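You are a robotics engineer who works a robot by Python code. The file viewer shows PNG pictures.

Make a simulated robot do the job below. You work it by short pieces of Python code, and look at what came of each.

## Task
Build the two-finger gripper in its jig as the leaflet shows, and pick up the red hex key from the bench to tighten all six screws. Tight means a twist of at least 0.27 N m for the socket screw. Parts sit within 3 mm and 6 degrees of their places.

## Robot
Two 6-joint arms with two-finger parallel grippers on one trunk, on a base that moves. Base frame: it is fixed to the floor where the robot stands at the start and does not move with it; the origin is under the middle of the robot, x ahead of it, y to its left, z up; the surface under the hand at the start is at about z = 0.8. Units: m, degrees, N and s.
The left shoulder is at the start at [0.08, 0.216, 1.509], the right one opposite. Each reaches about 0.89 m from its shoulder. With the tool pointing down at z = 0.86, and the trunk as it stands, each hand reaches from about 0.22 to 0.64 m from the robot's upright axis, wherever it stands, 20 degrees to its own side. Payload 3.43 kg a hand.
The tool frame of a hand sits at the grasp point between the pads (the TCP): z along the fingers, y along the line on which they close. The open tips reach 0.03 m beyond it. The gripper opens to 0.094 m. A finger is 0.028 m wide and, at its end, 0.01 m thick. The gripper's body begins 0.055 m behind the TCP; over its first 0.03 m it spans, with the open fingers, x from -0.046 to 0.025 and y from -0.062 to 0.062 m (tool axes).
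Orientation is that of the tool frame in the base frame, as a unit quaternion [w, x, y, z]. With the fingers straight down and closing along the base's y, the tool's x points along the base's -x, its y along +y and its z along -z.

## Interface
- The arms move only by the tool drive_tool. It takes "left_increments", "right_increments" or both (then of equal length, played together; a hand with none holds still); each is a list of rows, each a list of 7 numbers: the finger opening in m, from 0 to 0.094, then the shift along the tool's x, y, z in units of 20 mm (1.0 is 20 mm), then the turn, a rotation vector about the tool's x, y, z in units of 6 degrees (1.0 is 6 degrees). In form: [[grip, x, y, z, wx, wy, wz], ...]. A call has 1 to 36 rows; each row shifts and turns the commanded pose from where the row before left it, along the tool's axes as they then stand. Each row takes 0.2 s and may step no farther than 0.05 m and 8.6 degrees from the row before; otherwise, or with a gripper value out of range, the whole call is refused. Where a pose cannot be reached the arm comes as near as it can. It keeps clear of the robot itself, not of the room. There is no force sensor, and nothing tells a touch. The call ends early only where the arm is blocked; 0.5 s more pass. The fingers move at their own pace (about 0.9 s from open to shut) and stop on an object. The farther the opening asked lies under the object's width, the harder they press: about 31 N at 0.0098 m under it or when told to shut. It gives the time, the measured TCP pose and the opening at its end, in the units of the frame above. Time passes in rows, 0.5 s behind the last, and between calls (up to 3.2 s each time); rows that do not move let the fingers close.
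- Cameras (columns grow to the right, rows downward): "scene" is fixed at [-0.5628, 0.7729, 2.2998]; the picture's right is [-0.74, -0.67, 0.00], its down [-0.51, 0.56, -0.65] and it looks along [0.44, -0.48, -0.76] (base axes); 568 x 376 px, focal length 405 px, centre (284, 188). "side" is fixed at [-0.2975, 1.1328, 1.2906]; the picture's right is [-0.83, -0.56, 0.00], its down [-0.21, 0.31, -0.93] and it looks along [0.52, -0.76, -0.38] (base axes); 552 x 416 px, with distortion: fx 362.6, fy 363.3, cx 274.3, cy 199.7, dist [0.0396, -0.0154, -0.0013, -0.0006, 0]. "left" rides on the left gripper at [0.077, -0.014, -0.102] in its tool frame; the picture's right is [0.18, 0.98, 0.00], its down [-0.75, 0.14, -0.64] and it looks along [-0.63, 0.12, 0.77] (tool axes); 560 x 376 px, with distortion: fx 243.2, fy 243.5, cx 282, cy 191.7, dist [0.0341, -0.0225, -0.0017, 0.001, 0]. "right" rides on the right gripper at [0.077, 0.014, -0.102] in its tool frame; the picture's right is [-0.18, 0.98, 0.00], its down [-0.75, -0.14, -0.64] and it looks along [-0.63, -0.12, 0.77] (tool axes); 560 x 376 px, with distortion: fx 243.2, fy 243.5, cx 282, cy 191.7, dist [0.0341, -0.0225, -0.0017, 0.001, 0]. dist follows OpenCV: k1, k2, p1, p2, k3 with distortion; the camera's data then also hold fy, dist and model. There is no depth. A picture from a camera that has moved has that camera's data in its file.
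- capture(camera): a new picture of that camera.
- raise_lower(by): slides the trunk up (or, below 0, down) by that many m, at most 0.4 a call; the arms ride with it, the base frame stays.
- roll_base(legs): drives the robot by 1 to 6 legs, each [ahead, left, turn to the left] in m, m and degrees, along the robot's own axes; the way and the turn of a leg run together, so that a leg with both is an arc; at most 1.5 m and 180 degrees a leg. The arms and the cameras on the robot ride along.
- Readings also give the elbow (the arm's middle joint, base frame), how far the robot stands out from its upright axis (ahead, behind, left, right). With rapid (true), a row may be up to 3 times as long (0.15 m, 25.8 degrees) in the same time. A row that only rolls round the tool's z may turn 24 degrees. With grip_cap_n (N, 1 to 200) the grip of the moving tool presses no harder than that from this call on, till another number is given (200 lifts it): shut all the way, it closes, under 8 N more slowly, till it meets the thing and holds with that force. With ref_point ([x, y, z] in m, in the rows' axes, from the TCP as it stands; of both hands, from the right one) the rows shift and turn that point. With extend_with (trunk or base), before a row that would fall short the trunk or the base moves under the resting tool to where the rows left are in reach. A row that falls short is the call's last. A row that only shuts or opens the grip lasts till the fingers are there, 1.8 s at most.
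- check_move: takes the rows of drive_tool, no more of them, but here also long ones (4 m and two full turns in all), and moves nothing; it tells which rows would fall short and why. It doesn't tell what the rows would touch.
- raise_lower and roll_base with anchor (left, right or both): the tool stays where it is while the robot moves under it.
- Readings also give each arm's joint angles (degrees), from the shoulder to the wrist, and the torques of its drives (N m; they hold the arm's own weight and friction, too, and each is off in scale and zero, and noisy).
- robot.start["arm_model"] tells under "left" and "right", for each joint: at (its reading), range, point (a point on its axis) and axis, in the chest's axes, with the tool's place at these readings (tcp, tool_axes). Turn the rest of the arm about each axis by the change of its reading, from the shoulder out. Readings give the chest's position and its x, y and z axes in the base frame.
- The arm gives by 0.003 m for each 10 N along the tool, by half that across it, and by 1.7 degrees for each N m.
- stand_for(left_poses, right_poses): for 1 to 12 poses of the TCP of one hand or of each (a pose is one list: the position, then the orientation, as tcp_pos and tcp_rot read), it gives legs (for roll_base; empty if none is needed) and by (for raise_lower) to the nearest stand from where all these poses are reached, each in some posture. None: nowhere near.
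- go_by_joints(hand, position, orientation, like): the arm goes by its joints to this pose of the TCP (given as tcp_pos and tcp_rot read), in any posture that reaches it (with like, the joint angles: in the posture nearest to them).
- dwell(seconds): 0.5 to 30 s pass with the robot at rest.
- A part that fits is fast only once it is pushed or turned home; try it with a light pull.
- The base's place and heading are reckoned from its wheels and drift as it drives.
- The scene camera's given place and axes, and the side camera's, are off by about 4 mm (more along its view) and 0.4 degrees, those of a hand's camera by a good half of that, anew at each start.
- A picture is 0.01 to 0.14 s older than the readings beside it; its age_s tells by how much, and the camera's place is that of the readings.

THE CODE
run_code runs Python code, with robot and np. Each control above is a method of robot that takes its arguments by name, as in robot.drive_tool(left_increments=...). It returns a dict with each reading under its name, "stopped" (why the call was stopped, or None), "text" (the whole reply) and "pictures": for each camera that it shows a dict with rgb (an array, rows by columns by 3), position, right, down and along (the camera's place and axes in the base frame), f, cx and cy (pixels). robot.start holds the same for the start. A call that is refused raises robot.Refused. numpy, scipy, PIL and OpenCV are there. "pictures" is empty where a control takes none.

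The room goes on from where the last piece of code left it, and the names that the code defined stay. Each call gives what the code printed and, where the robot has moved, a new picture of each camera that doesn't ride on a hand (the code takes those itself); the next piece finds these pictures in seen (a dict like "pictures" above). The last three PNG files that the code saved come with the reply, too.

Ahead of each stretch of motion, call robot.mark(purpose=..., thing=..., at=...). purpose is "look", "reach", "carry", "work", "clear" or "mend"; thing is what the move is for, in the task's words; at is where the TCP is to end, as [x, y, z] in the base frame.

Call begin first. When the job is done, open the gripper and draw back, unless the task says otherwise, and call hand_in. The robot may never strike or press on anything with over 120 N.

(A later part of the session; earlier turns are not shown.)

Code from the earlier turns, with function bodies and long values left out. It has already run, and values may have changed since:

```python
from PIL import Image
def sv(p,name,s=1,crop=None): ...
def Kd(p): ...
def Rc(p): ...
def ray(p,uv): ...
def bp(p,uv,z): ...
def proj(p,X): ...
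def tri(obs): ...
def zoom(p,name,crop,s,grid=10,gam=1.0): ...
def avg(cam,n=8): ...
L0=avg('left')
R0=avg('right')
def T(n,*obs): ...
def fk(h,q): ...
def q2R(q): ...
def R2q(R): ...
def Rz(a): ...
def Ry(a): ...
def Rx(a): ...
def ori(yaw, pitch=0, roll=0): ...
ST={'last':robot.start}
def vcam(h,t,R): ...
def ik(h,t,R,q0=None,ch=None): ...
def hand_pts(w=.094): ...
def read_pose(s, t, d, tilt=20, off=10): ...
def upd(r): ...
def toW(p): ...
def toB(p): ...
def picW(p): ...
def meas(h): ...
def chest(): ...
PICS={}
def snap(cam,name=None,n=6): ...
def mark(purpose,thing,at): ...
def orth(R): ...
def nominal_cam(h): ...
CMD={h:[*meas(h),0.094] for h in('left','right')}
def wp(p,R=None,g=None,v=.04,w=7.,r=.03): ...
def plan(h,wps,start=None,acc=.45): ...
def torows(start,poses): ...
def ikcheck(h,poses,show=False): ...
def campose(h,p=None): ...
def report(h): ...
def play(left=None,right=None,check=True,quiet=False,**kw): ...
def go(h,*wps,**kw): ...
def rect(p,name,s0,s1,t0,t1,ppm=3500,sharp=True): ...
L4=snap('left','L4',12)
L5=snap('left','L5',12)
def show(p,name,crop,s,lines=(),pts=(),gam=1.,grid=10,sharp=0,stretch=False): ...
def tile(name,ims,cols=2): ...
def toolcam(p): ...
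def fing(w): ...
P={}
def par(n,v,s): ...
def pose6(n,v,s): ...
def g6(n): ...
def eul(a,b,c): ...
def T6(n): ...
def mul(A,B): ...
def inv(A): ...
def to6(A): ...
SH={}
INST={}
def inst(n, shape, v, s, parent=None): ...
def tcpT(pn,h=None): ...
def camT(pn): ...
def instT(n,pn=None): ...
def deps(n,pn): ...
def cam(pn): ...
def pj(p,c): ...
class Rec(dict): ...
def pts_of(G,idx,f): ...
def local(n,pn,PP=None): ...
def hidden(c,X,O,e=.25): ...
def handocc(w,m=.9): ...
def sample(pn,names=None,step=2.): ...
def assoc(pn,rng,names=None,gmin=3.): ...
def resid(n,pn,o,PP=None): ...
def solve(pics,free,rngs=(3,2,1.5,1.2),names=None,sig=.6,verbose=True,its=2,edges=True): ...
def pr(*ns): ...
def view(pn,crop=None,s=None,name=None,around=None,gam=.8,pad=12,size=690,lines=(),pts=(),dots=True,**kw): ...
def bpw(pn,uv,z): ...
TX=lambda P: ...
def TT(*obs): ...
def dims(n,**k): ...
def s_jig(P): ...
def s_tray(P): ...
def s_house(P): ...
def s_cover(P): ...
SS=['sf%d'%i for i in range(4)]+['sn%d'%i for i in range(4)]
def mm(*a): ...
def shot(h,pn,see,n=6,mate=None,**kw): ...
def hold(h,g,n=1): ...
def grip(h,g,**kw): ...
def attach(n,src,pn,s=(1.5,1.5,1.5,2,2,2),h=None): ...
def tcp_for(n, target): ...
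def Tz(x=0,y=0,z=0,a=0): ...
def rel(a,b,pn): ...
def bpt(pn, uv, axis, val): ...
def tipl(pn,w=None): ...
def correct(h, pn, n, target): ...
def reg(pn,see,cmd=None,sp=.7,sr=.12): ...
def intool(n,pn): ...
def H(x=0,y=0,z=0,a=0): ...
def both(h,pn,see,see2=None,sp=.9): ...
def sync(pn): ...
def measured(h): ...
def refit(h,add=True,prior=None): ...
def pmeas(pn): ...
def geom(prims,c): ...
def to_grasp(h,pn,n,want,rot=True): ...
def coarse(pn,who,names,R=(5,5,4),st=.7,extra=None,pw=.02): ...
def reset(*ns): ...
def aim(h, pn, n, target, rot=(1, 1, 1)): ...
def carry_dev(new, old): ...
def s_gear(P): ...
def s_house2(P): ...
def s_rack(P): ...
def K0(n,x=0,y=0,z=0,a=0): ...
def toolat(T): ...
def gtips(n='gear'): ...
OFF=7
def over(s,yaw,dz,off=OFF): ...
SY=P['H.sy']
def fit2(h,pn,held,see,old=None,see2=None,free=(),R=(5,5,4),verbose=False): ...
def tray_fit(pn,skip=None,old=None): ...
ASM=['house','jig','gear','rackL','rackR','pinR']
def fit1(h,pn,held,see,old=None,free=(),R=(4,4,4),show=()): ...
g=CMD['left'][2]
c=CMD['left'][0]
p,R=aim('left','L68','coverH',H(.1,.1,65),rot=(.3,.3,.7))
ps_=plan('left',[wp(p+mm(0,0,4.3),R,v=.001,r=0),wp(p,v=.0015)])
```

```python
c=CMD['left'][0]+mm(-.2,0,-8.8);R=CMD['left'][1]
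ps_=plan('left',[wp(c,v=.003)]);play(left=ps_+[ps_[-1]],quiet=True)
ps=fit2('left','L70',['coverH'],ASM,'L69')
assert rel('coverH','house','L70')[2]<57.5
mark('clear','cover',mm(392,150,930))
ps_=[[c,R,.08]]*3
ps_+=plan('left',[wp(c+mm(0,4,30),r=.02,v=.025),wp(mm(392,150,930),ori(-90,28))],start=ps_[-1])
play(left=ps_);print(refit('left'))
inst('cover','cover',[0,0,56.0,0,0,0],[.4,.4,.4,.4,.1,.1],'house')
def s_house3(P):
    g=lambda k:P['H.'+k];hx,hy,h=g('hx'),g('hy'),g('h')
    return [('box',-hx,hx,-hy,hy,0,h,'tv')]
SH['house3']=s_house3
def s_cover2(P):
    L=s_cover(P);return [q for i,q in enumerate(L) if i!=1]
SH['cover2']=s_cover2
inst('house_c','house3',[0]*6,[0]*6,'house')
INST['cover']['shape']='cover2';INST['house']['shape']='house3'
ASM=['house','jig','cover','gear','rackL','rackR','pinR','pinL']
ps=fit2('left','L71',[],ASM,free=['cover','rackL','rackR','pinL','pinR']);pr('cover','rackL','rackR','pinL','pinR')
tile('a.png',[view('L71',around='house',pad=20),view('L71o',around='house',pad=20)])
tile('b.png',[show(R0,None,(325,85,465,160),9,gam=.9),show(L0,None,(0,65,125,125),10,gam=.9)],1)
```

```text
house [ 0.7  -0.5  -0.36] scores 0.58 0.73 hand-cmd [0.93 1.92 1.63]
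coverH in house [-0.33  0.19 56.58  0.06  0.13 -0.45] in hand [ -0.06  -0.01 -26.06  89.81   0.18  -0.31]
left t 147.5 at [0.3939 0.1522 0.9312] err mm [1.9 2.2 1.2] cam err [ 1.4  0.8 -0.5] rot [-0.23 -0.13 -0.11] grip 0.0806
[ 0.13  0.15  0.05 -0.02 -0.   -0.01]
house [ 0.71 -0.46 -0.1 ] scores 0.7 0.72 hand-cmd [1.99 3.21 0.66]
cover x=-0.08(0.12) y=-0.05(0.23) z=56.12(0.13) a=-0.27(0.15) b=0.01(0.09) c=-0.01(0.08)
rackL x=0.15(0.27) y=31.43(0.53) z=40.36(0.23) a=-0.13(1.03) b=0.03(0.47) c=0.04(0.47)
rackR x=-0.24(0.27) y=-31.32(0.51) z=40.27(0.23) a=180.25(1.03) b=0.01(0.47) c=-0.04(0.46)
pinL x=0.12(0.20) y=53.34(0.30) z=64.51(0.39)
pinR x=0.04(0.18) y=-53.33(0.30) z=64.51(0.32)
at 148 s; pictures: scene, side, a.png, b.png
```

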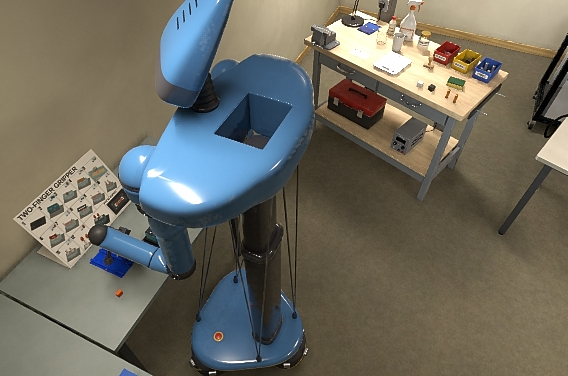

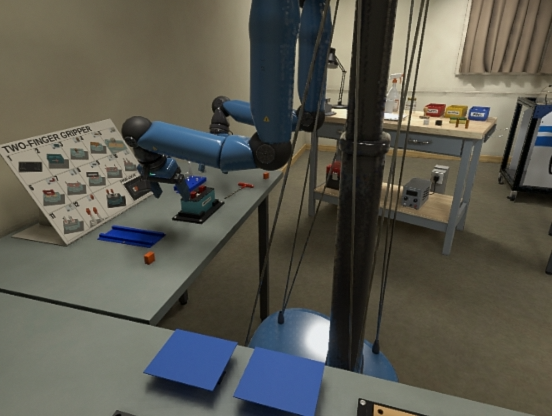

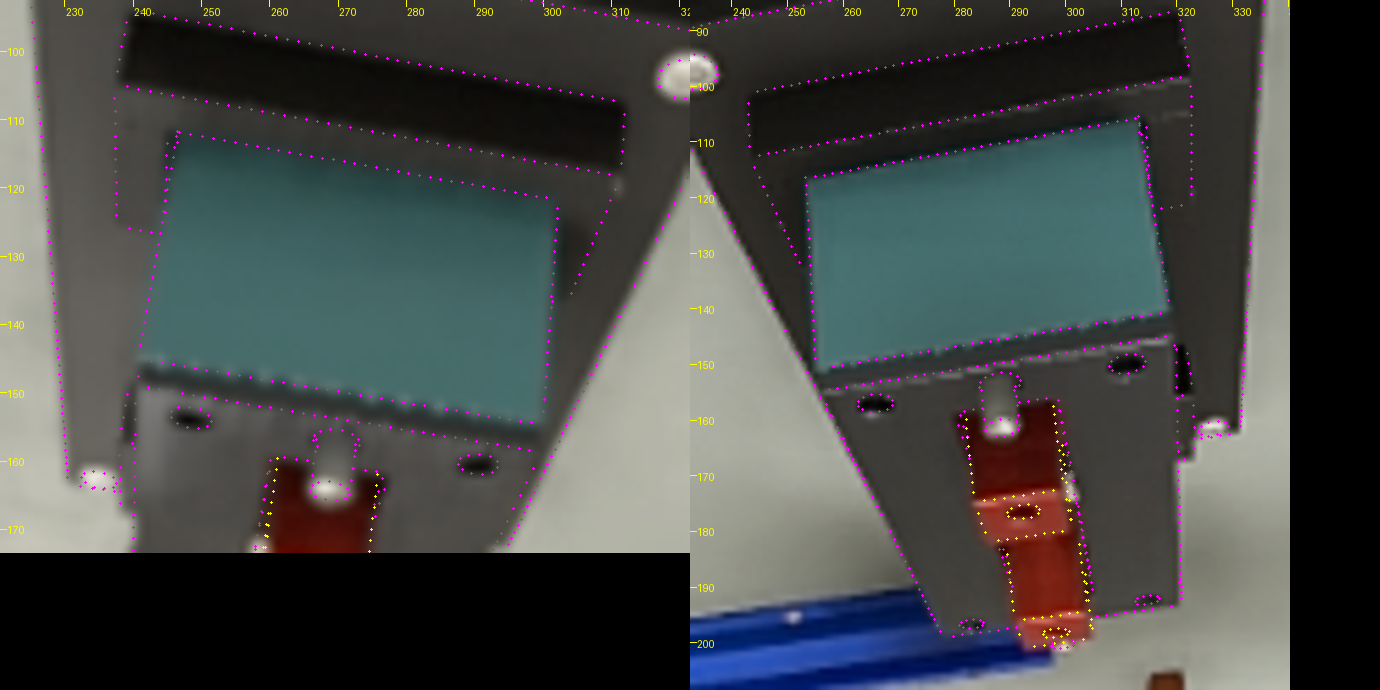

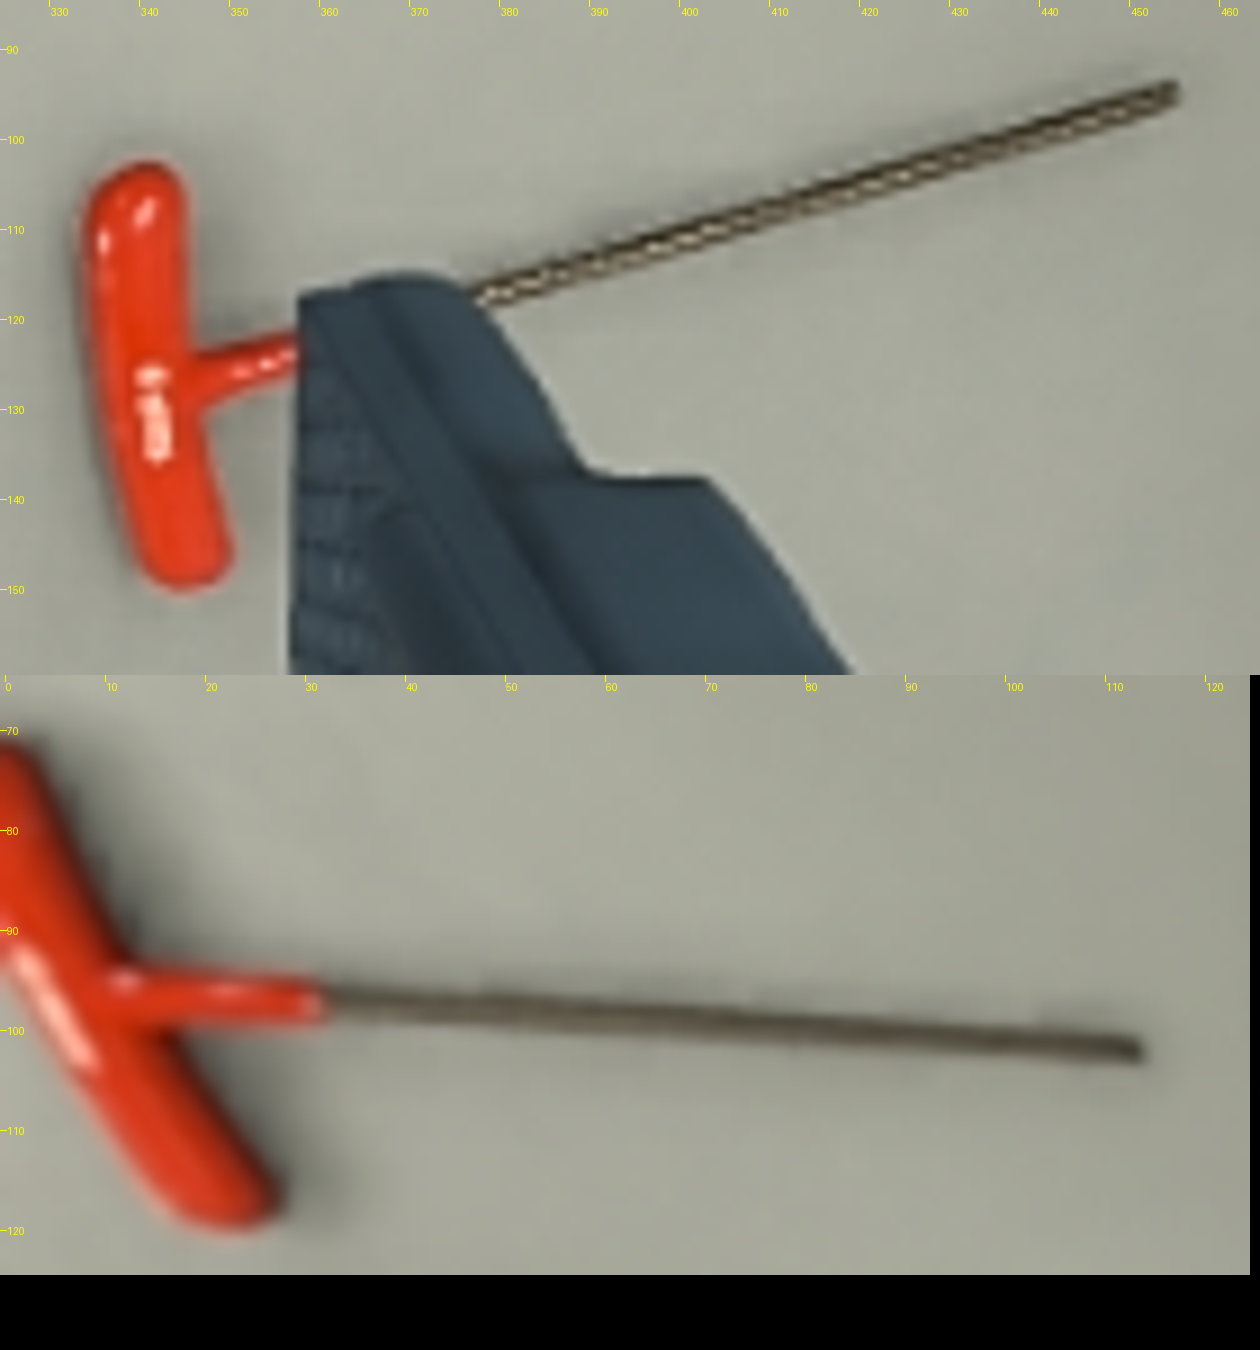

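```python
print('tip',bpw('R0',(455.5,94.8),802),bpw('L0',(114,102),802))
print('neck end',bpw('L0',(32,97.5),806))
print('handle',bpw('R0',[(340.5,102.3),(345,150),(335.3,127),(345.7,124),(346.7,130),(333.8,110),(345.2,108),(350.3,146),(339.5,146),(351,123),(351,128)],807).round(1))
print(bpw('L0',[(23,120),(18,94),(18,99.3),(30,95),(30,99.3),(60,97),(60,100)],806).round(1))
rect(L4,'a1.png',.305,.335,.16,.185,20000);rect(L5,'a2.png',.062,.092,.072,.097,20000)
tile('a.png',[Image.open('a1.png'),Image.open('a2.png')])
ims=[]
for n in ['sf0','sf1','sf2','sf3','sn2','sn3']:
    uv=proj(cam('R3'),instT(n)[0]/1e3);ims.append(show(PICS['R3'],None,(uv[0]-10,uv[1]-12,uv[0]+10,uv[1]+8),20,sharp=.6,grid=0))
tile('b.png',ims,3)
```

```text
tip [ 355.9332 -119.4933  802.    ] [ 356.3636 -118.6708  802.    ]
neck end [ 335.1746 -228.7639  806.    ]
handle [[ 293.2 -251.4  807. ]
 [ 363.2 -268.7  807. ]
 [ 322.1 -268.8  807. ]
 [ 324.7 -254.9  807. ]
 [ 333.8 -256.4  807. ]
 [ 298.6 -262.4  807. ]
 [ 303.2 -248.4  807. ]
 [ 360.4 -259.8  807. ]
 [ 353.  -273.6  807. ]
 [ 326.8 -248.1  807. ]
 [ 333.8 -250.3  807. ]]
[[ 364.1 -268.2  806. ]
 [ 327.9 -245.5  806. ]
 [ 334.7 -251.4  806. ]
 [ 331.6 -229.   806. ]
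 [ 337.1 -233.6  806. ]
 [ 339.7 -187.9  806. ]
 [ 343.6 -190.8  806. ]]
at 148 s; pictures: a2.png, a.png, b.png
```

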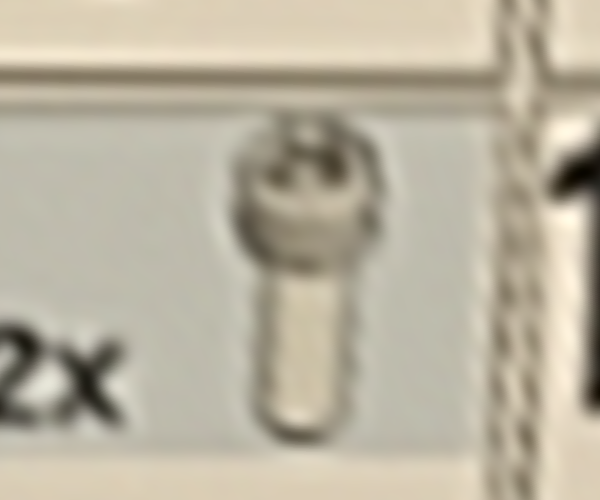

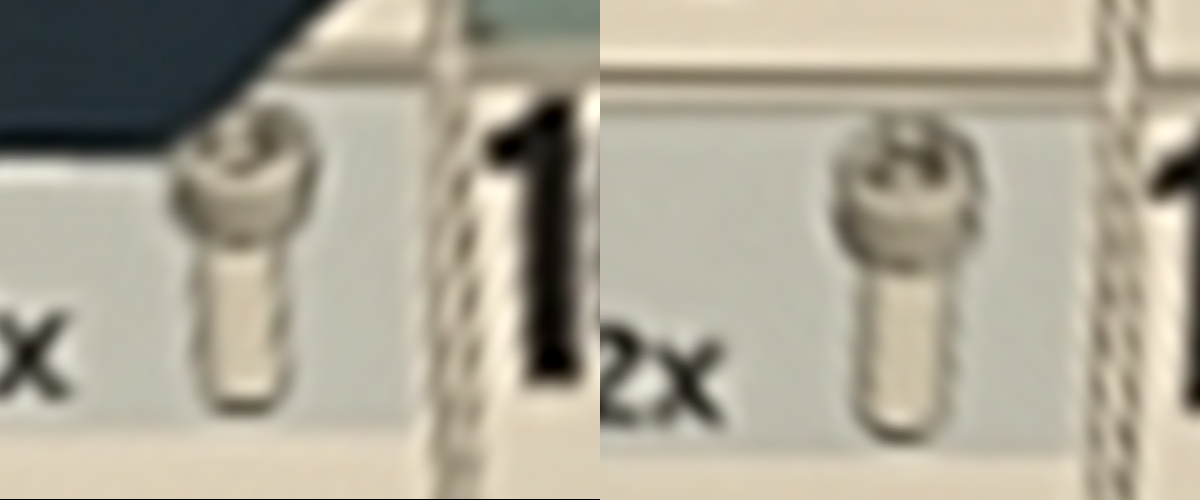

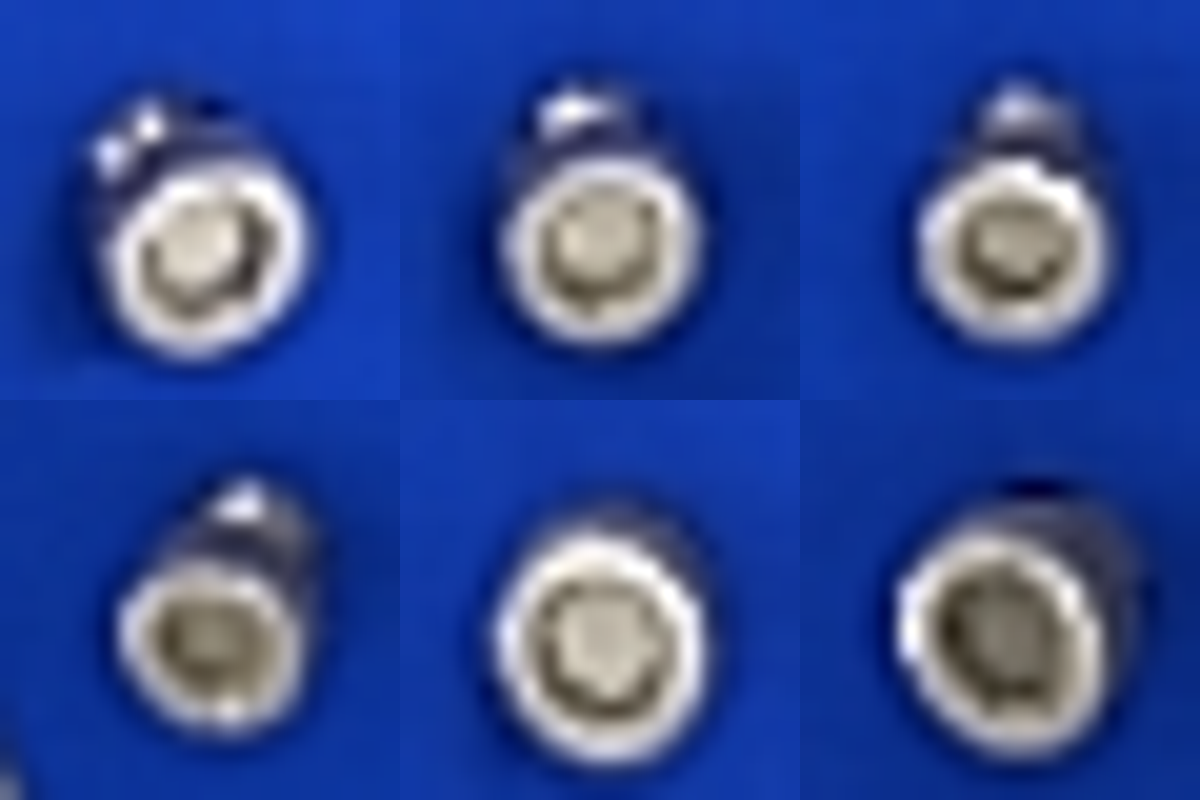

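```python
c0,A0=chest();print(c0,ST['last']['trunk travel left (down, up)'])
top=(c0+[0,0,.055],A0)
def zmax(h,x,y,ch):
    lo,hi=.95,1.25
    for i in range(9):
        m=(lo+hi)/2;q,e=ik(h,np.array([x,y,m]),ori(0),[0,10,0,100,0,-110,0],ch)
        if e<.3 and q[5]>-114.5:lo=m
        else:hi=m
    return round(lo*1e3)
for h in('left','right'):
    for dx,dy in((0,0),(-.03,0),(-.06,0),(-.09,0)):
        ch=(top[0]+[dx,dy,0],A0)
        print(h,dx,dy,[zmax(h,.392+a/1e3,.0025+b/1e3,ch) for a,b in((21,53),(-21,53),(21,-53),(-21,-53),(0,32),(0,-32))])
for dx in(0,-.06,-.09):
    ch=(top[0]+[dx,0,0],A0)
    for n,p in(('sf',(561,-264,850)),('sn',(521,-264,850)),('fA',(603,-312,875)),('fB',(578,-383,875))):
        print(dx,n,[round(ik('right',mm(p),ori(0,pt),[0,20,0,70,0,-90,0],ch)[1],1) for pt in(0,10,20)])
```

```text
[-0.0006  0.0034  1.4526] [-0.785, 0.055]
left 0 0 [1043, 1038, 1059, 1049, 1041, 1050]
left -0.03 0 [1050, 1041, 1069, 1056, 1047, 1057]
left -0.06 0 [1058, 1047, 1081, 1065, 1055, 1067]
left -0.09 0 [1070, 1054, 1096, 1076, 1065, 1079]
right 0 0 [1057, 1047, 1042, 1037, 1048, 1040]
right -0.03 0 [1067, 1054, 1048, 1040, 1055, 1046]
right -0.06 0 [1078, 1062, 1056, 1045, 1064, 1053]
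right -0.09 0 [1092, 1073, 1067, 1053, 1076, 1062]
0 sf [0.0, 0.0, 0.0]
0 sn [0.0, 0.0, 0.0]
0 fA [0.0, 0.0, 0.0]
0 fB [0.0, 0.0, 0.0]
-0.06 sf [17.7, 0.0, 0.0]
-0.06 sn [0.0, 0.0, 0.0]
-0.06 fA [35.2, 15.5, 0.0]
-0.06 fB [30.2, 11.1, 0.0]
-0.09 sf [36.1, 16.9, 0.4]
-0.09 sn [11.6, 0.0, 0.0]
-0.09 fA [54.3, 35.1, 18.5]
-0.09 fB [48.7, 30.0, 14.0]
at 148 s; pictures: none, as the robot has not moved
```

```python
def settle(ps_,n=1): return ps_+[ps_[-1]]*n
s=instT('sf0')[0];p,Rp=over(s,60,30.7+7)
mark('reach','screw',p-mm(0,0,12))
play(right=settle(plan('right',[wp(p+mm(-20,0,30),Rp,.02,r=.03),wp(p,v=.015)])),left=plan('left',[wp(mm(392,185,930),ori(-90,32))]))
print(refit('right'),refit('left'))
print(tray_fit('R72'))
par('S.hh',5,.3);par('S.sr',2.45,.1);par('S.L',14,2)
solve(['R72','R56','R40','R1','R2','R3'],['R72']+SS,rngs=(1.5,1.2),names=['tray']+SS,verbose=False);pr(*SS);print(intool('sf0','R72'))
tile('a.png',[view('R72',around='tray',pad=5),view('R72',around='sf0',pad=12)])
```

```text
left t 150.1 at [0.3931 0.1849 0.9305] err mm [ 1.1 -0.1  0.5] cam err [ 1.3  0.2 -1.5] rot [ 0.    0.1  -0.06] grip 0.0806
right t 150.1 at [ 0.5633 -0.1515  0.8626] err mm [-1.2  1.5  0.3] cam err [-0.   1.8 -0. ] rot [ 0.37 -0.02  0.25] grip 0.0196
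[-0.06  0.19  0.02  0.02 -0.    0.03] [ 0.12  0.   -0.03  0.    0.01 -0.01]
(array([-0.7,  0.7,  0.7]), 0.78)
sf0 x=19.98(0.24) y=52.25(0.13) z=24.40(0.43)
sf1 x=20.00(0.21) y=17.31(0.11) z=24.47(0.39)
sf2 x=20.11(0.19) y=-17.61(0.16) z=24.31(0.37)
sf3 x=20.04(0.29) y=-52.66(0.27) z=24.24(0.43)
sn2 x=-19.86(0.14) y=-17.64(0.15) z=24.33(0.26)
sn3 x=-19.76(0.15) y=-52.73(0.22) z=24.12(0.29)
[ -7.402   -1.6439 -39.3436 -60.1149   0.0504  -0.4108]
at 150 s; pictures: scene, side, a.png
```

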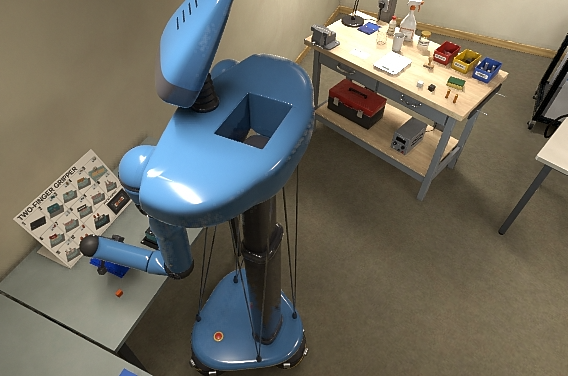

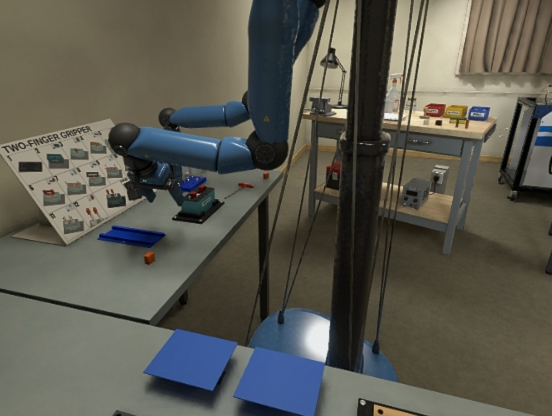

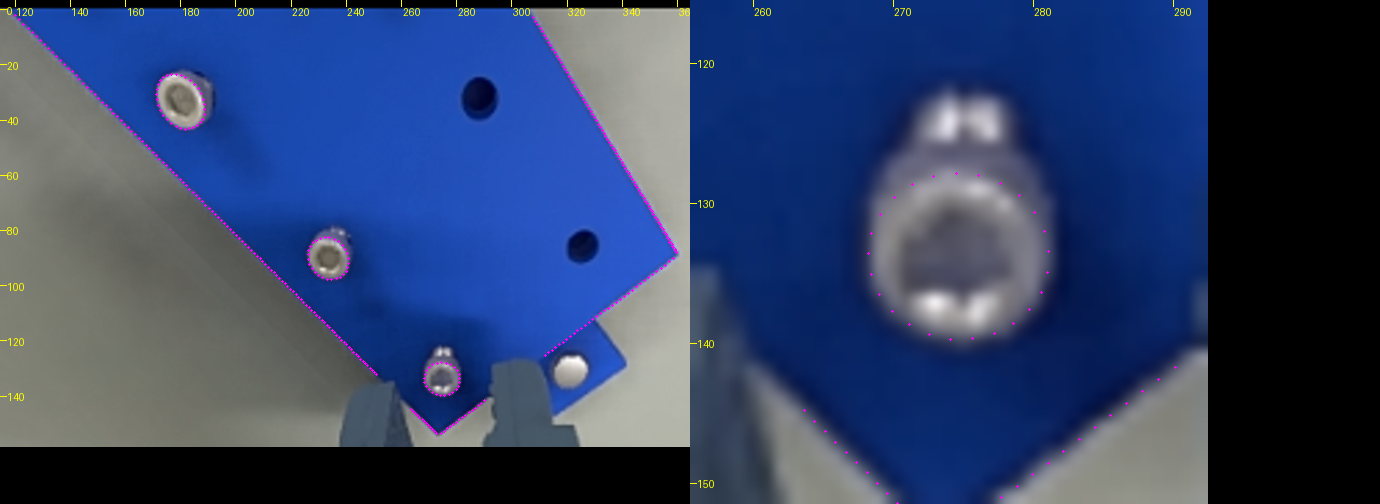

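```python
def pick_screw(n,pn_hover,pn):
    yaw=intool(n,pn_hover)[3]
    p,R=to_grasp('right',pn_hover,n,Tz(-OFF,0,-26,yaw),rot=False)
    go('right',wp(p,R,v=.008),quiet=True);grip('right',0,quiet=True)
    SS.remove(n);tray_fit(pn);x=intool(n,pn);w=ST['last']['right_gripper_width'];print('in hand',x.round(2),'grip',w)
    assert .0055<w<.0095
    inst('screwH','screwH',[x[0],0,x[2],0,0,0],[.4,.25,.5,0,1.5,.5],'right')
SH['screwH']=lambda P:[('cyl',0,0,-P['S.hh'],0,P['S.r'],'t'),('cyl',0,0,-P['S.hh']-P['S.L'],-P['S.hh'],P['S.sr'],'bv')]
pick_screw('sf0','R72','R73')
CT=56.1;SX=P['H.sx']
def carry_screw(x,y,yaw,ztop,via=()):
    p,R=tcp_for('screwH',H(x,y,ztop,yaw));c=CMD['right'][0]
    mark('carry','screw',p)
    zt=max(p[2]+.012,.922);d=(c-p)*[1,1,0];d/=np.linalg.norm(d)
    w=[wp(c+mm(0,0,15),r=0,v=.01),wp([c[0]-d[0]*.012,c[1]-d[1]*.012,zt],r=.03),*via,wp([p[0]+d[0]*.008,p[1]+d[1]*.008,zt],R,r=.012),wp(p,v=.01)]
    play(right=settle(plan('right',w)),quiet=True);refit('right')
carry_screw(-SX,SY,120,CT+24)
ps=fit2('right','R74',[],ASM)
for n in ps:PICS[n]['see'].append('screwH')
print(rel('screwH','house','R74'))
uv=proj(cam('R72'),instT('sn2')[0]/1e3)
tile('a.png',[view('R74',(255,105,300,160),stretch=True),view('R74',(255,105,300,160),stretch=True,dots=False),view('R74o',around='screwH',pad=15),show(PICS['R72'],None,(uv[0]-14,uv[1]-14,uv[0]+14,uv[1]+14),20,sharp=.6,grid=0)])
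```

```text
in hand [ -6.94   0.38 -25.43 -60.15   0.16  -0.33] grip 0.0072
house [ 0.69 -0.39  0.16] scores 0.72 0.68 hand-cmd [-0.23  0.24  0.36]
[-21.1435  53.7689  80.5026 119.8651  -0.2476  -0.0083]
at 155 s; pictures: scene, side, a.png
```

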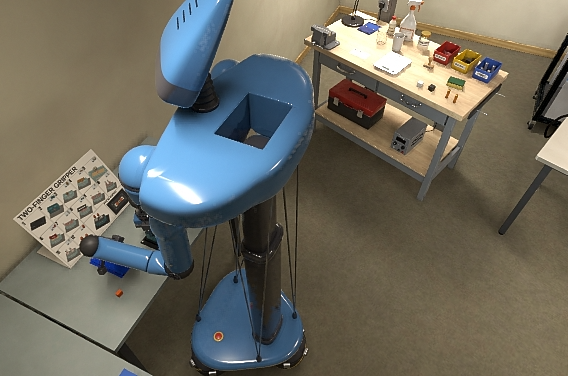

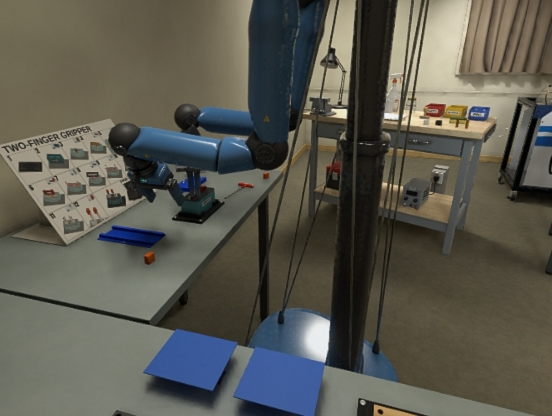

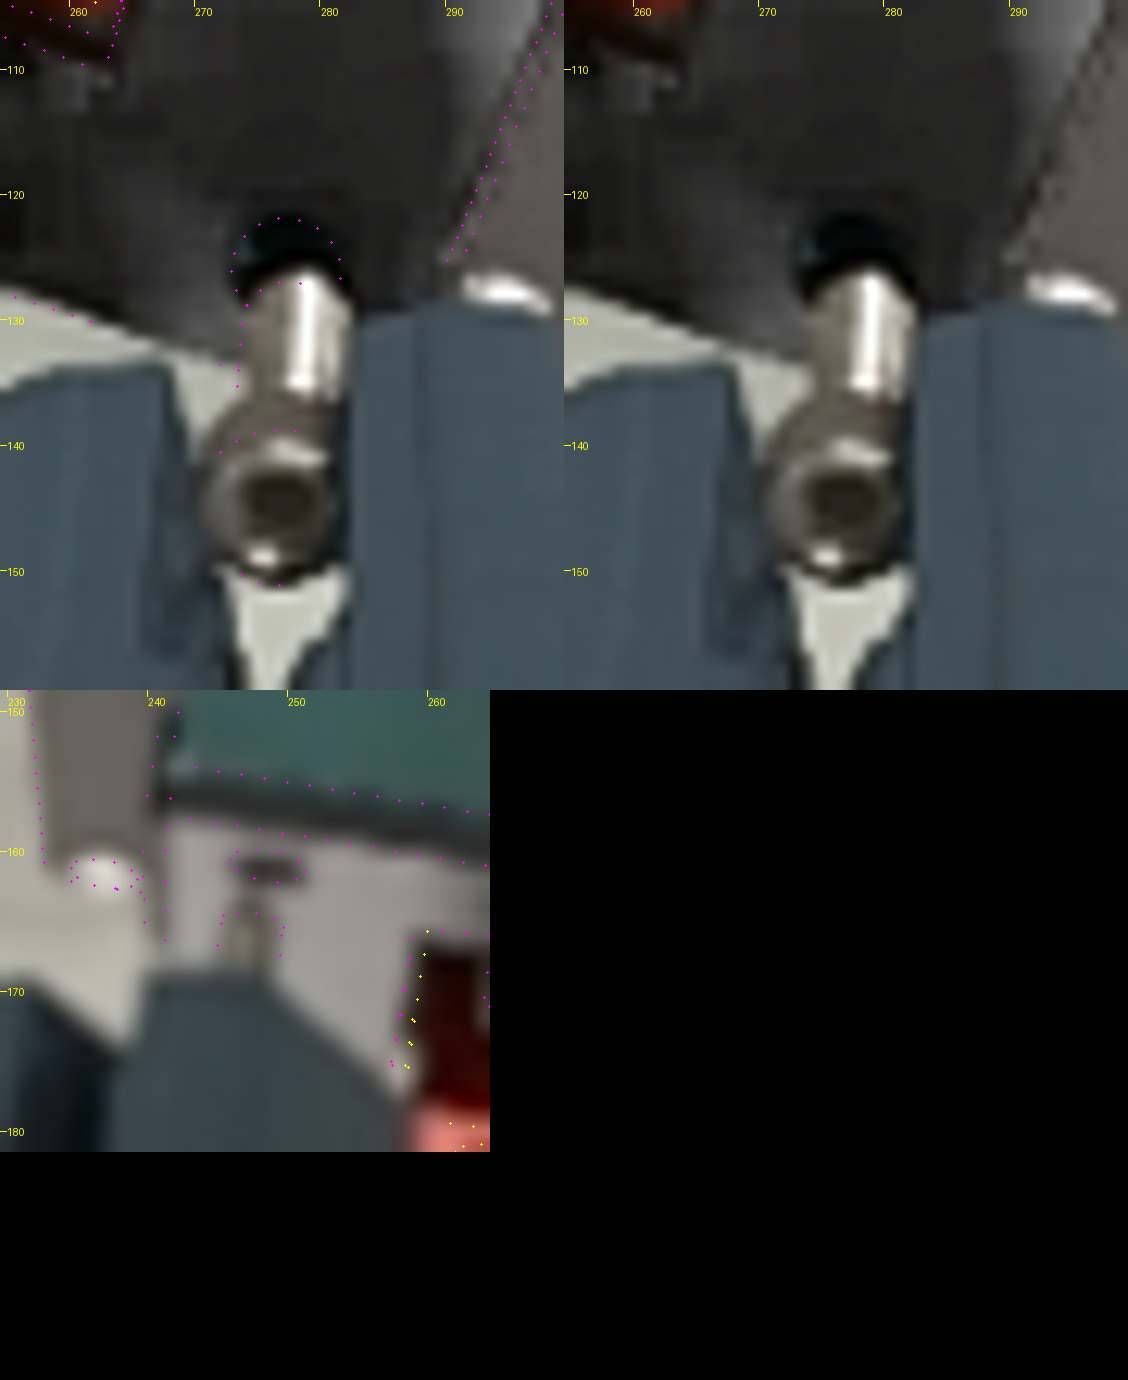

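```python
HM={'m':.9}
def handocc(w,m=None):
    m=HM['m'] if m is None else m;O=[]
    for s in(-1,1):
        for th,z0,z1,hx in((10.5,0,29.8,13.7),(18,-60,6,15)):
            ys=sorted([s*(w/2-m),s*(w/2+th+m)]);O.append(('b',np.array([-hx-max(m,0),ys[0],z0]),np.array([hx+max(m,0),ys[1],z1+max(m,0)])))
    return O
HM['m']=0.
inst('screwH','screwH',g6('screwH'),[.4,.3,.5,0,2.5,1.5],'right')
solve(ps,['screwH','S.L'],rngs=(2,1.5,1.2),names=['screwH'])
def tip(n,pn,L=None):
    T=mul(inv(instT('house')),instT(n,pn));return T[0]+T[1]@[0,0,-(P['S.hh']+P['S.L'] if L is None else L)]
print(rel('screwH','house','R74'),'tip',tip('screwH','R74'))
uv=proj(cam('R72'),instT('sn2')[0]/1e3);print(uv)
tile('a.png',[view('R74',(262,115,292,155),stretch=True),view('R74o',around='screwH',pad=12),show(PICS['R72'],None,(168,20,196,48),20,sharp=.6,grid=0),show(PICS['R72'],None,(222,78,246,102),22,sharp=.6,grid=0)])
```

```text
{'R74:screwH': (20, 0.32), 'R74o:screwH': (10, 0.32)}
screwH x=-6.67(0.22) y=0.22(0.19) z=-25.26(0.39) b=1.63(0.96) c=0.71(0.74)
S.L L=14.48(0.52)
[-21.4707  53.8931  80.6733 119.8648   1.3816   0.7039] tip [-21.4444  53.3666  61.1979]
[235.8574 -39.3654]
at 155 s; pictures: a.png
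```

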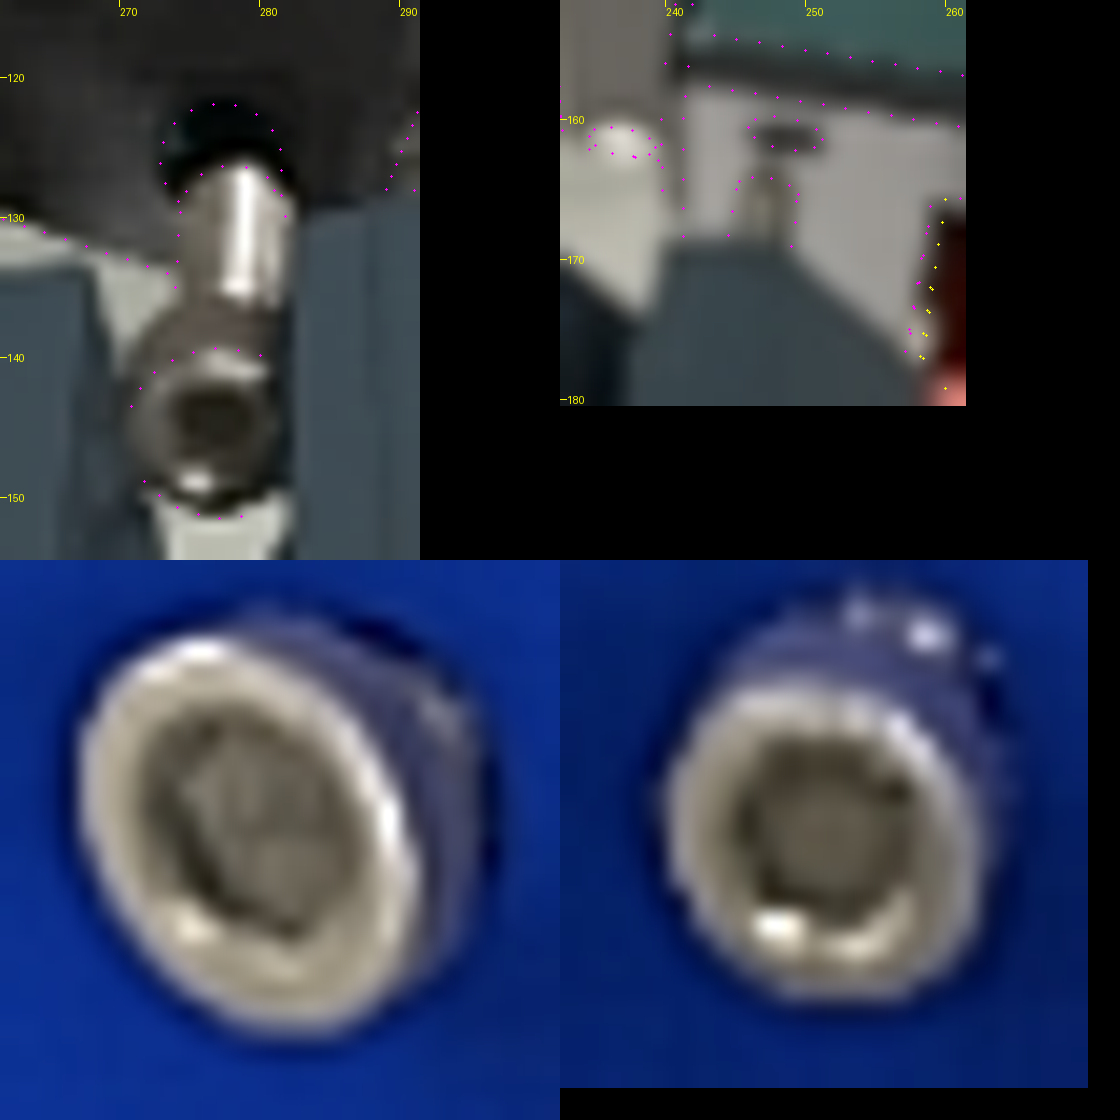

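```python
def hmove(h,d,v=.002,n=1,**kw):
    # shift by d (mm, house axes)
    return play(**{h:settle(plan(h,[wp(CMD[h][0]+instT('house')[1]@mm(d),v=v)]),n)},**kw)
t_=tip('screwH','R74');hmove('right',np.array([-20.9,SY,57.2])-t_,quiet=True)
ps=fit2('right','R75',[],ASM,'R74')
for n in ps:PICS[n]['see'].append('screwH')
t_=tip('screwH','R75');print(t_)
tile('a.png',[view('R75',(262,115,292,155),stretch=True),view('R75o',around='screwH',pad=12)])
```

```text
house [ 0.74 -0.36  0.15] scores 0.73 0.68 hand-cmd [0.56 0.24 1.16]
[-20.1324  53.2412  58.0131]
at 156 s; pictures: scene, side, a.png
```

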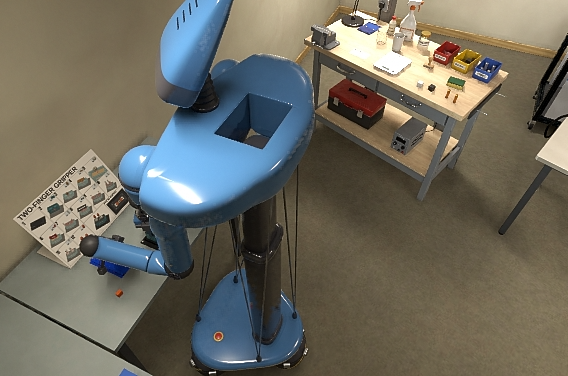

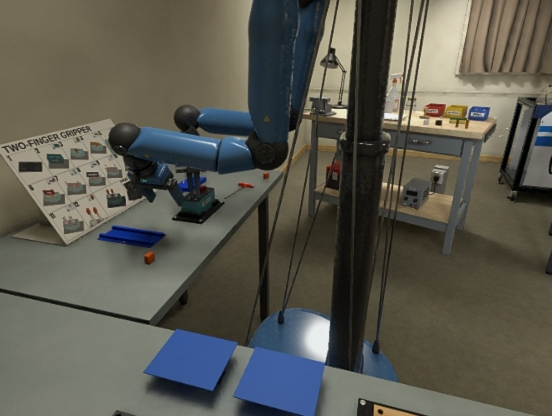

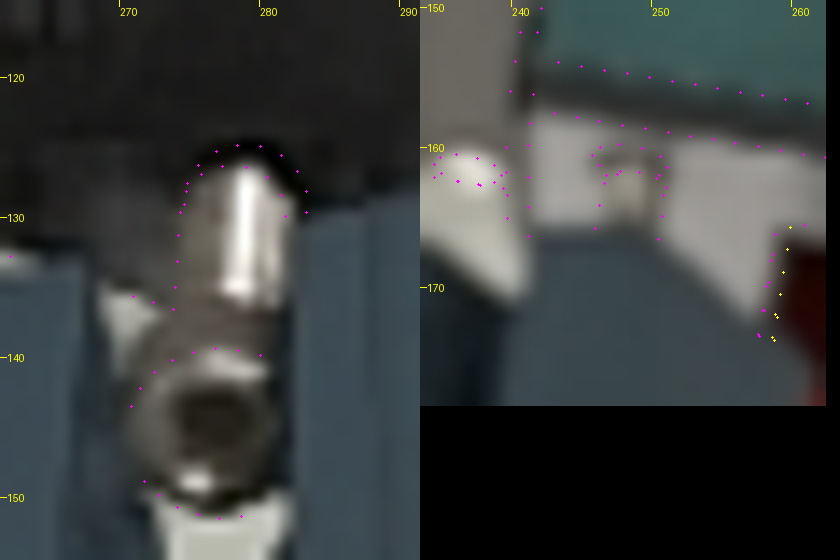

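```python
c=CMD['right'][0]+mm(-.6,.1,0);R=CMD['right'][1]
mark('work','screw',c-mm(0,0,8))
play(right=[[c-mm(0,0,z),R,0] for z in(.5,1.5,3,4.5,6,7.5,8.5)],quiet=True)
print(ST['last']['right_joint torques'])
ps=fit2('right','R76',[],ASM,'R74')
for n in ps:PICS[n]['see'].append('screwH')
t_=tip('screwH','R76');print(t_)
tile('a.png',[view('R76',(262,115,292,155),stretch=True),view('R76o',(235,145,265,180))])
```

```text
[-0.43, 10.06, 0.53, 6.72, -0.27, 0.22, 0.02]
house [ 0.68 -0.38  0.05] scores 0.71 0.67 hand-cmd [0.81 0.43 0.46]
[-20.514   53.6039  48.7888]
at 158 s; pictures: scene, side, a.png
```

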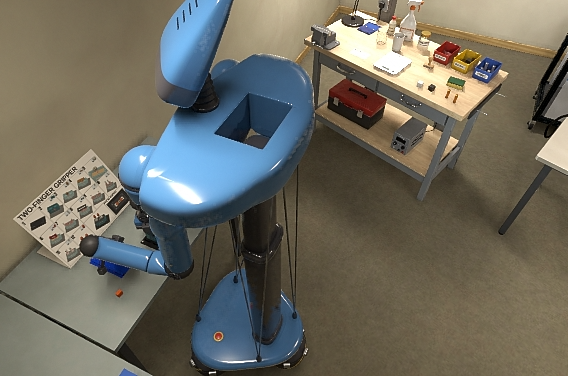

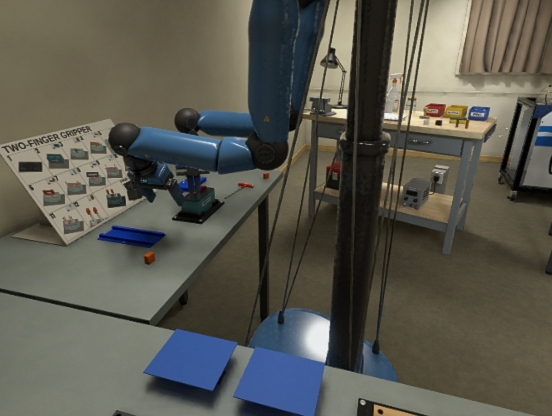

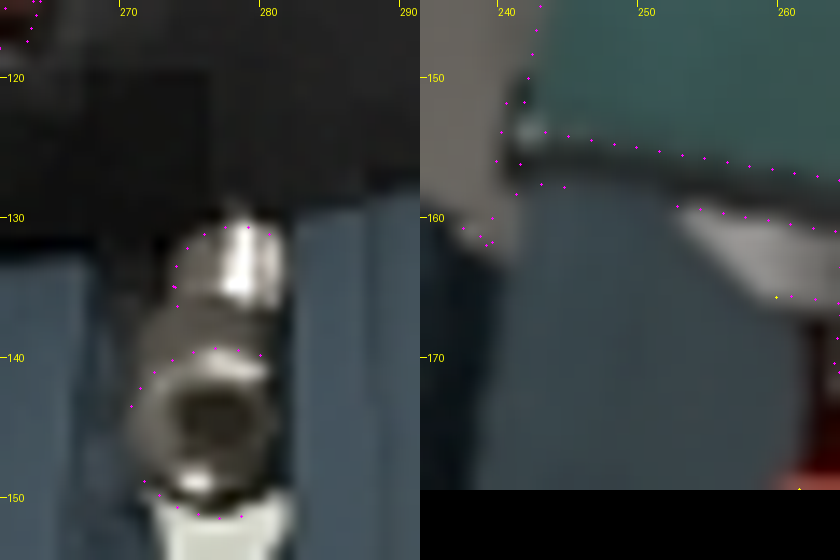

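```python
import inspect
names=['ori','wp','plan','settle','play','go','grip','hold','hmove','refit','meas','report','upd','mark','shot','both','fit1','fit2','over','tray_fit','pick_screw','carry_screw','tip','inst','solve','view','show','tile','rel','intool','tcp_for','to_grasp','aim','attach','coarse','bpw','bpt','tri','proj','H','instT','tcpT','toolat','dims','par','ik','mm']
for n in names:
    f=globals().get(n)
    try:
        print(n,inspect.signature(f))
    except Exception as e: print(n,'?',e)
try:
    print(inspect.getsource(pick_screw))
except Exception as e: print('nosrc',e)
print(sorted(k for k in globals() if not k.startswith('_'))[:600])
```

```text
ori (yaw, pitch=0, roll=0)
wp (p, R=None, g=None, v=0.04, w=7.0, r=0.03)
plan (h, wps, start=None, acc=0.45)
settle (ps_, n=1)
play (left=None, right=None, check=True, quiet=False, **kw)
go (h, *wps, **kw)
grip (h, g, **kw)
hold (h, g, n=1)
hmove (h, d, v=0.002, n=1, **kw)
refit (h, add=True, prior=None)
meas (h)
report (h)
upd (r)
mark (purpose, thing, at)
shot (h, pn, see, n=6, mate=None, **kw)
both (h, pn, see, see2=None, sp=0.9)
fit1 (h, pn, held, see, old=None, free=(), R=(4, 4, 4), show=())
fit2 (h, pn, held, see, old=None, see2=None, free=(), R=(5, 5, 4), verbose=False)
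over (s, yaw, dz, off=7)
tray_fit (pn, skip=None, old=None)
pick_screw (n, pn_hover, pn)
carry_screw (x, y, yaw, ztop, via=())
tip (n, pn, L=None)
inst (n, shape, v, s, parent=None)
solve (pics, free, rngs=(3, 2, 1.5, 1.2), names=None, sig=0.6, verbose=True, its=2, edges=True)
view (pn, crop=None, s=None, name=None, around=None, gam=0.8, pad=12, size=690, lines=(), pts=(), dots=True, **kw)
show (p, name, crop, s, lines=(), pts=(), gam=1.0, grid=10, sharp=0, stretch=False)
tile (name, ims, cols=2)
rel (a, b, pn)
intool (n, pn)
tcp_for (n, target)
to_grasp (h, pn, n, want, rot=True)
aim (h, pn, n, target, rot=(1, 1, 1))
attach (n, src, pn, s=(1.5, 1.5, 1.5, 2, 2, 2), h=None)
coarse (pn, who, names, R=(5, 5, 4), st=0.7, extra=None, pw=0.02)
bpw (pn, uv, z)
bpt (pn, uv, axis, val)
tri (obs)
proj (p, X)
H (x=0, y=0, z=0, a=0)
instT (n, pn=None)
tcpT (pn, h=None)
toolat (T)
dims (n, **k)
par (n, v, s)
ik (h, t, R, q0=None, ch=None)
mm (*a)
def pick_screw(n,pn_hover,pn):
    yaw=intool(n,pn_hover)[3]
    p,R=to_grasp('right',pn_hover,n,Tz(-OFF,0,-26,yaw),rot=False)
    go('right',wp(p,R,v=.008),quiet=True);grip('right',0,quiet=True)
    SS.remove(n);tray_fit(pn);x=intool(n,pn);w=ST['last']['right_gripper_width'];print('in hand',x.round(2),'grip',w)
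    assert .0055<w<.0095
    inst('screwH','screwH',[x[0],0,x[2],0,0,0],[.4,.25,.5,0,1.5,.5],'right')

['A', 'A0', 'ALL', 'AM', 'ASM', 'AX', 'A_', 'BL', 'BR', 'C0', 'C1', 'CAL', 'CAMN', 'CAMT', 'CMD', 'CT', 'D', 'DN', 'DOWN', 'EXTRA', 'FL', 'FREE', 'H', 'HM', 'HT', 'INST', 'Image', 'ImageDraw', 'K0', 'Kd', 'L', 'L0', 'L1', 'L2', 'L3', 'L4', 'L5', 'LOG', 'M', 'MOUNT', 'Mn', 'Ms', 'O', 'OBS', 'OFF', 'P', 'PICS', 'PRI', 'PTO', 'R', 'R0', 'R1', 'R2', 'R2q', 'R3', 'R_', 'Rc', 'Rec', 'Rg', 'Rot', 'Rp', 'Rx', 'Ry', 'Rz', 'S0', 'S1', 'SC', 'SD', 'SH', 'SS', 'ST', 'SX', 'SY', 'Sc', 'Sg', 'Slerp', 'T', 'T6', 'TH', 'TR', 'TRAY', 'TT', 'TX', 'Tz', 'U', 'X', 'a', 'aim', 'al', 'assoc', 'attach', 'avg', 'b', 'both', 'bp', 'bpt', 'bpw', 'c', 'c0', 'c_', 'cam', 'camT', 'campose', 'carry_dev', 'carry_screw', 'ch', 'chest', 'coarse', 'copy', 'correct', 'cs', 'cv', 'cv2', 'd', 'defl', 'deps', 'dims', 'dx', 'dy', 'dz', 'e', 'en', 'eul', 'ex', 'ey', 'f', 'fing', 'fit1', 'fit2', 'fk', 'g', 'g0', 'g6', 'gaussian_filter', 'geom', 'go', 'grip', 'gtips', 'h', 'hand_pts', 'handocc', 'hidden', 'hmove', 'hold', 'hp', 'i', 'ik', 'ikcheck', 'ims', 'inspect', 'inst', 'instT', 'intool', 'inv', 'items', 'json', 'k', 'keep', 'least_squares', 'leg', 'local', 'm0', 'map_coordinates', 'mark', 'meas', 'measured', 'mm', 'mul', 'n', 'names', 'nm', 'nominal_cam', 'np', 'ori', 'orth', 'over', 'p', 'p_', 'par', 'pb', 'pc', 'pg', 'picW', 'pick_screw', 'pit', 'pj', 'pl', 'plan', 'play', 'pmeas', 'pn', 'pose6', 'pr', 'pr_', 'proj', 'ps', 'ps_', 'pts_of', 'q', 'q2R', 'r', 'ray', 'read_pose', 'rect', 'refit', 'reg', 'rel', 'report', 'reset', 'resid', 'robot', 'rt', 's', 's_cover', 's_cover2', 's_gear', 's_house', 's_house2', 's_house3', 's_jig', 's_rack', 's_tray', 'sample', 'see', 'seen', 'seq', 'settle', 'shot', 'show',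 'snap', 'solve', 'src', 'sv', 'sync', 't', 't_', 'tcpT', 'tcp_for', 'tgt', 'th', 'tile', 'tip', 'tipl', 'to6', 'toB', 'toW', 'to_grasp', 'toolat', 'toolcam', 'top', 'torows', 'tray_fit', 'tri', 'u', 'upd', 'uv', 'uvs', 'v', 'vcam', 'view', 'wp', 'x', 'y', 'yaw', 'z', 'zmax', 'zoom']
at 158 s; pictures: none, as the robot has not moved
```

```python
print({k:(v['shape'],v.get('parent')) for k,v in INST.items()})
print(list(SH))
print({k:round(v,2) for k,v in P.items() if k.startswith(('S.','K.','R.','C.','H.'))})
print(PICS['R76']['see'],PICS['R76o']['see'])
print(CMD['right'][0],CMD['right'][2],CMD['left'][0])
print(ST['last']['text'][:2500])
a=view('R76',around='screwH');b=view('R76o',around='screwH');tile('a.png',[a,b])
Image.fromarray(PICS['R76o']['rgb']).resize((1120,752)).save('b.png')
```

```text
{'tipsleft': ('tips', 'left'), 'tipsright': ('tips', 'right'), 'jig': ('jig', None), 'tray': ('tray', None), 'sf0': ('screw', 'tray'), 'sn0': ('pin', 'tray'), 'sf1': ('screw', 'tray'), 'sn1': ('pin', 'tray'), 'sf2': ('screw', 'tray'), 'sn2': ('screw', 'tray'), 'sf3': ('screw', 'tray'), 'sn3': ('screw', 'tray'), 'house0': ('house', None), 'brown0': ('brown', None), 'cover0': ('cover', None), 'motor0': ('motor', None), 'house1': ('house', None), 'house2': ('house', None), 'houseH': ('house', 'right'), 'house': ('house3', 'jig'), 'motorH': ('motor', 'left'), 'motor': ('motor', 'house'), 'rails': ('rails', None), 'brownH': ('brown', 'left'), 'brown': ('brown', 'house'), 'gear0': ('gear', None), 'gearH': ('gear', 'left'), 'shaft': ('shaft', 'house'), 'rackR0': ('rack', None), 'rackL0': ('rack', None), 'gear': ('gear', 'house'), 'rackLH': ('rack', 'left'), 'rackL': ('rack', 'house'), 'rackRH': ('rack', 'right'), 'rackR': ('rack', 'house'), 'pinH': ('pin', 'right'), 'pinR': ('pin',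 'house'), 'pinL': ('pin', 'house'), 'coverH': ('cover', 'left'), 'cover': ('cover2', 'house'), 'house_c': ('house3', 'house'), 'screwH': ('screwH', 'right')}
['tips', 'jig', 'tray', 'screw', 'pin', 'house', 'brown', 'cover', 'motor', 'rails', 'gear', 'shaft', 'house2', 'rack', 'house3', 'cover2', 'screwH']
{'S.r': np.float64(4.1), 'S.hh': 5.0, 'S.sr': 2.45, 'S.L': np.float64(14.48), 'H.hx': np.float64(28.96), 'H.hy': np.float64(59.83), 'H.h': np.float64(51.87), 'H.px': np.float64(20.87), 'H.py': np.float64(46.8), 'H.pd': np.float64(13.79), 'H.wr': np.float64(12.83), 'H.sx': np.float64(20.97), 'H.sy': np.float64(53.35), 'H.sr': np.float64(2.52), 'H.dr': np.float64(3.12), 'C.hx': np.float64(28.87), 'C.hy': np.float64(59.68), 'C.t': np.float64(4.15), 'C.sx': np.float64(8.76), 'C.sy': np.float64(46.35), 'C.r': np.float64(2.9), 'C.dr': np.float64(3.38), 'K.a': np.float64(7.78), 'K.y0': np.float64(-10.48), 'K.y1': np.float64(6.61), 'K.h': np.float64(28.94), 'K.b0': np.float64(14.22), 'K.b1': np.float64(19.66), 'K.ye': np.float64(-51.48), 'K.hb': np.float64(10.92), 'K.ht': np.float64(10.25), 'K.tx': np.float64(10.13), 'K.t0': np.float64(-47.47), 'K.tw': np.float64(2.35), 'K.tt': np.float64(0.55), 'K.r': np.float64(2.85), 'K.hx': np.float64(0.0)}
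['house', 'jig', 'cover', 'gear', 'rackL', 'rackR', 'pinR', 'pinL', 'screwH'] ['house', 'jig', 'cover', 'gear', 'rackL', 'rackR', 'pinR', 'pinL', 'screwH']
[0.3671 0.0618 0.9003] 0 [0.3921 0.185  0.93  ]
t: 157.8
left_tcp_pos: [0.4746, 0.5451, 0.9306]
left_tcp_rot: [0.222, 0.568, 0.776, -0.162]
left_gripper_width: 0.0806
left_joint angles: [12.6, -5.1, 0.0, 104.5, 32.3, -105.1, -96.3]
left_joint torques: [-0.62, 6.56, -0.21, 7.1, 0.63, -0.05, 0.01]
left_elbow: [0.1696, 0.488, 1.0889]
right_tcp_pos: [0.4859, 0.4197, 0.9003]
right_tcp_rot: [0.0, 0.933, -0.36, -0.002]
right_gripper_width: 0.0072
right_joint angles: [-43.1, 5.9, 0.0, 92.4, 0.2, -98.3, -76.3]
right_joint torques: [-0.43, 10.06, 0.53, 6.72, -0.27, 0.22, 0.02]
right_elbow: [0.3355, 0.139, 1.0982]
right joints allow a turn about the tool's z of: [240.0, -90.0]
trunk travel left (down, up): [-0.785, 0.055]
robot x, y, heading: [0.1549, 0.2475, 18.5]
stands out: [0.451, 0.379, 0.371, 0.329]
chest position: [0.155, 0.2526, 1.4526]
chest axes: [[0.9491, 0.3151, -0.0002], [-0.3151, 0.9491, -0.0001], [0.0001, 0.0001, 1.0]]
Traceback (most recent call last):
  File "code108", line 8, in <module>
    a=view('R76',around='screwH');b=view('R76o',around='screwH');tile('a.png',[a,b])
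                                    ~~~~^^^^^^^^^^^^^^^^^^^^^^^^
ValueError: zero-size array to reduction operation minimum which has no identity
at 158 s; pictures: none, as the robot has not moved
```

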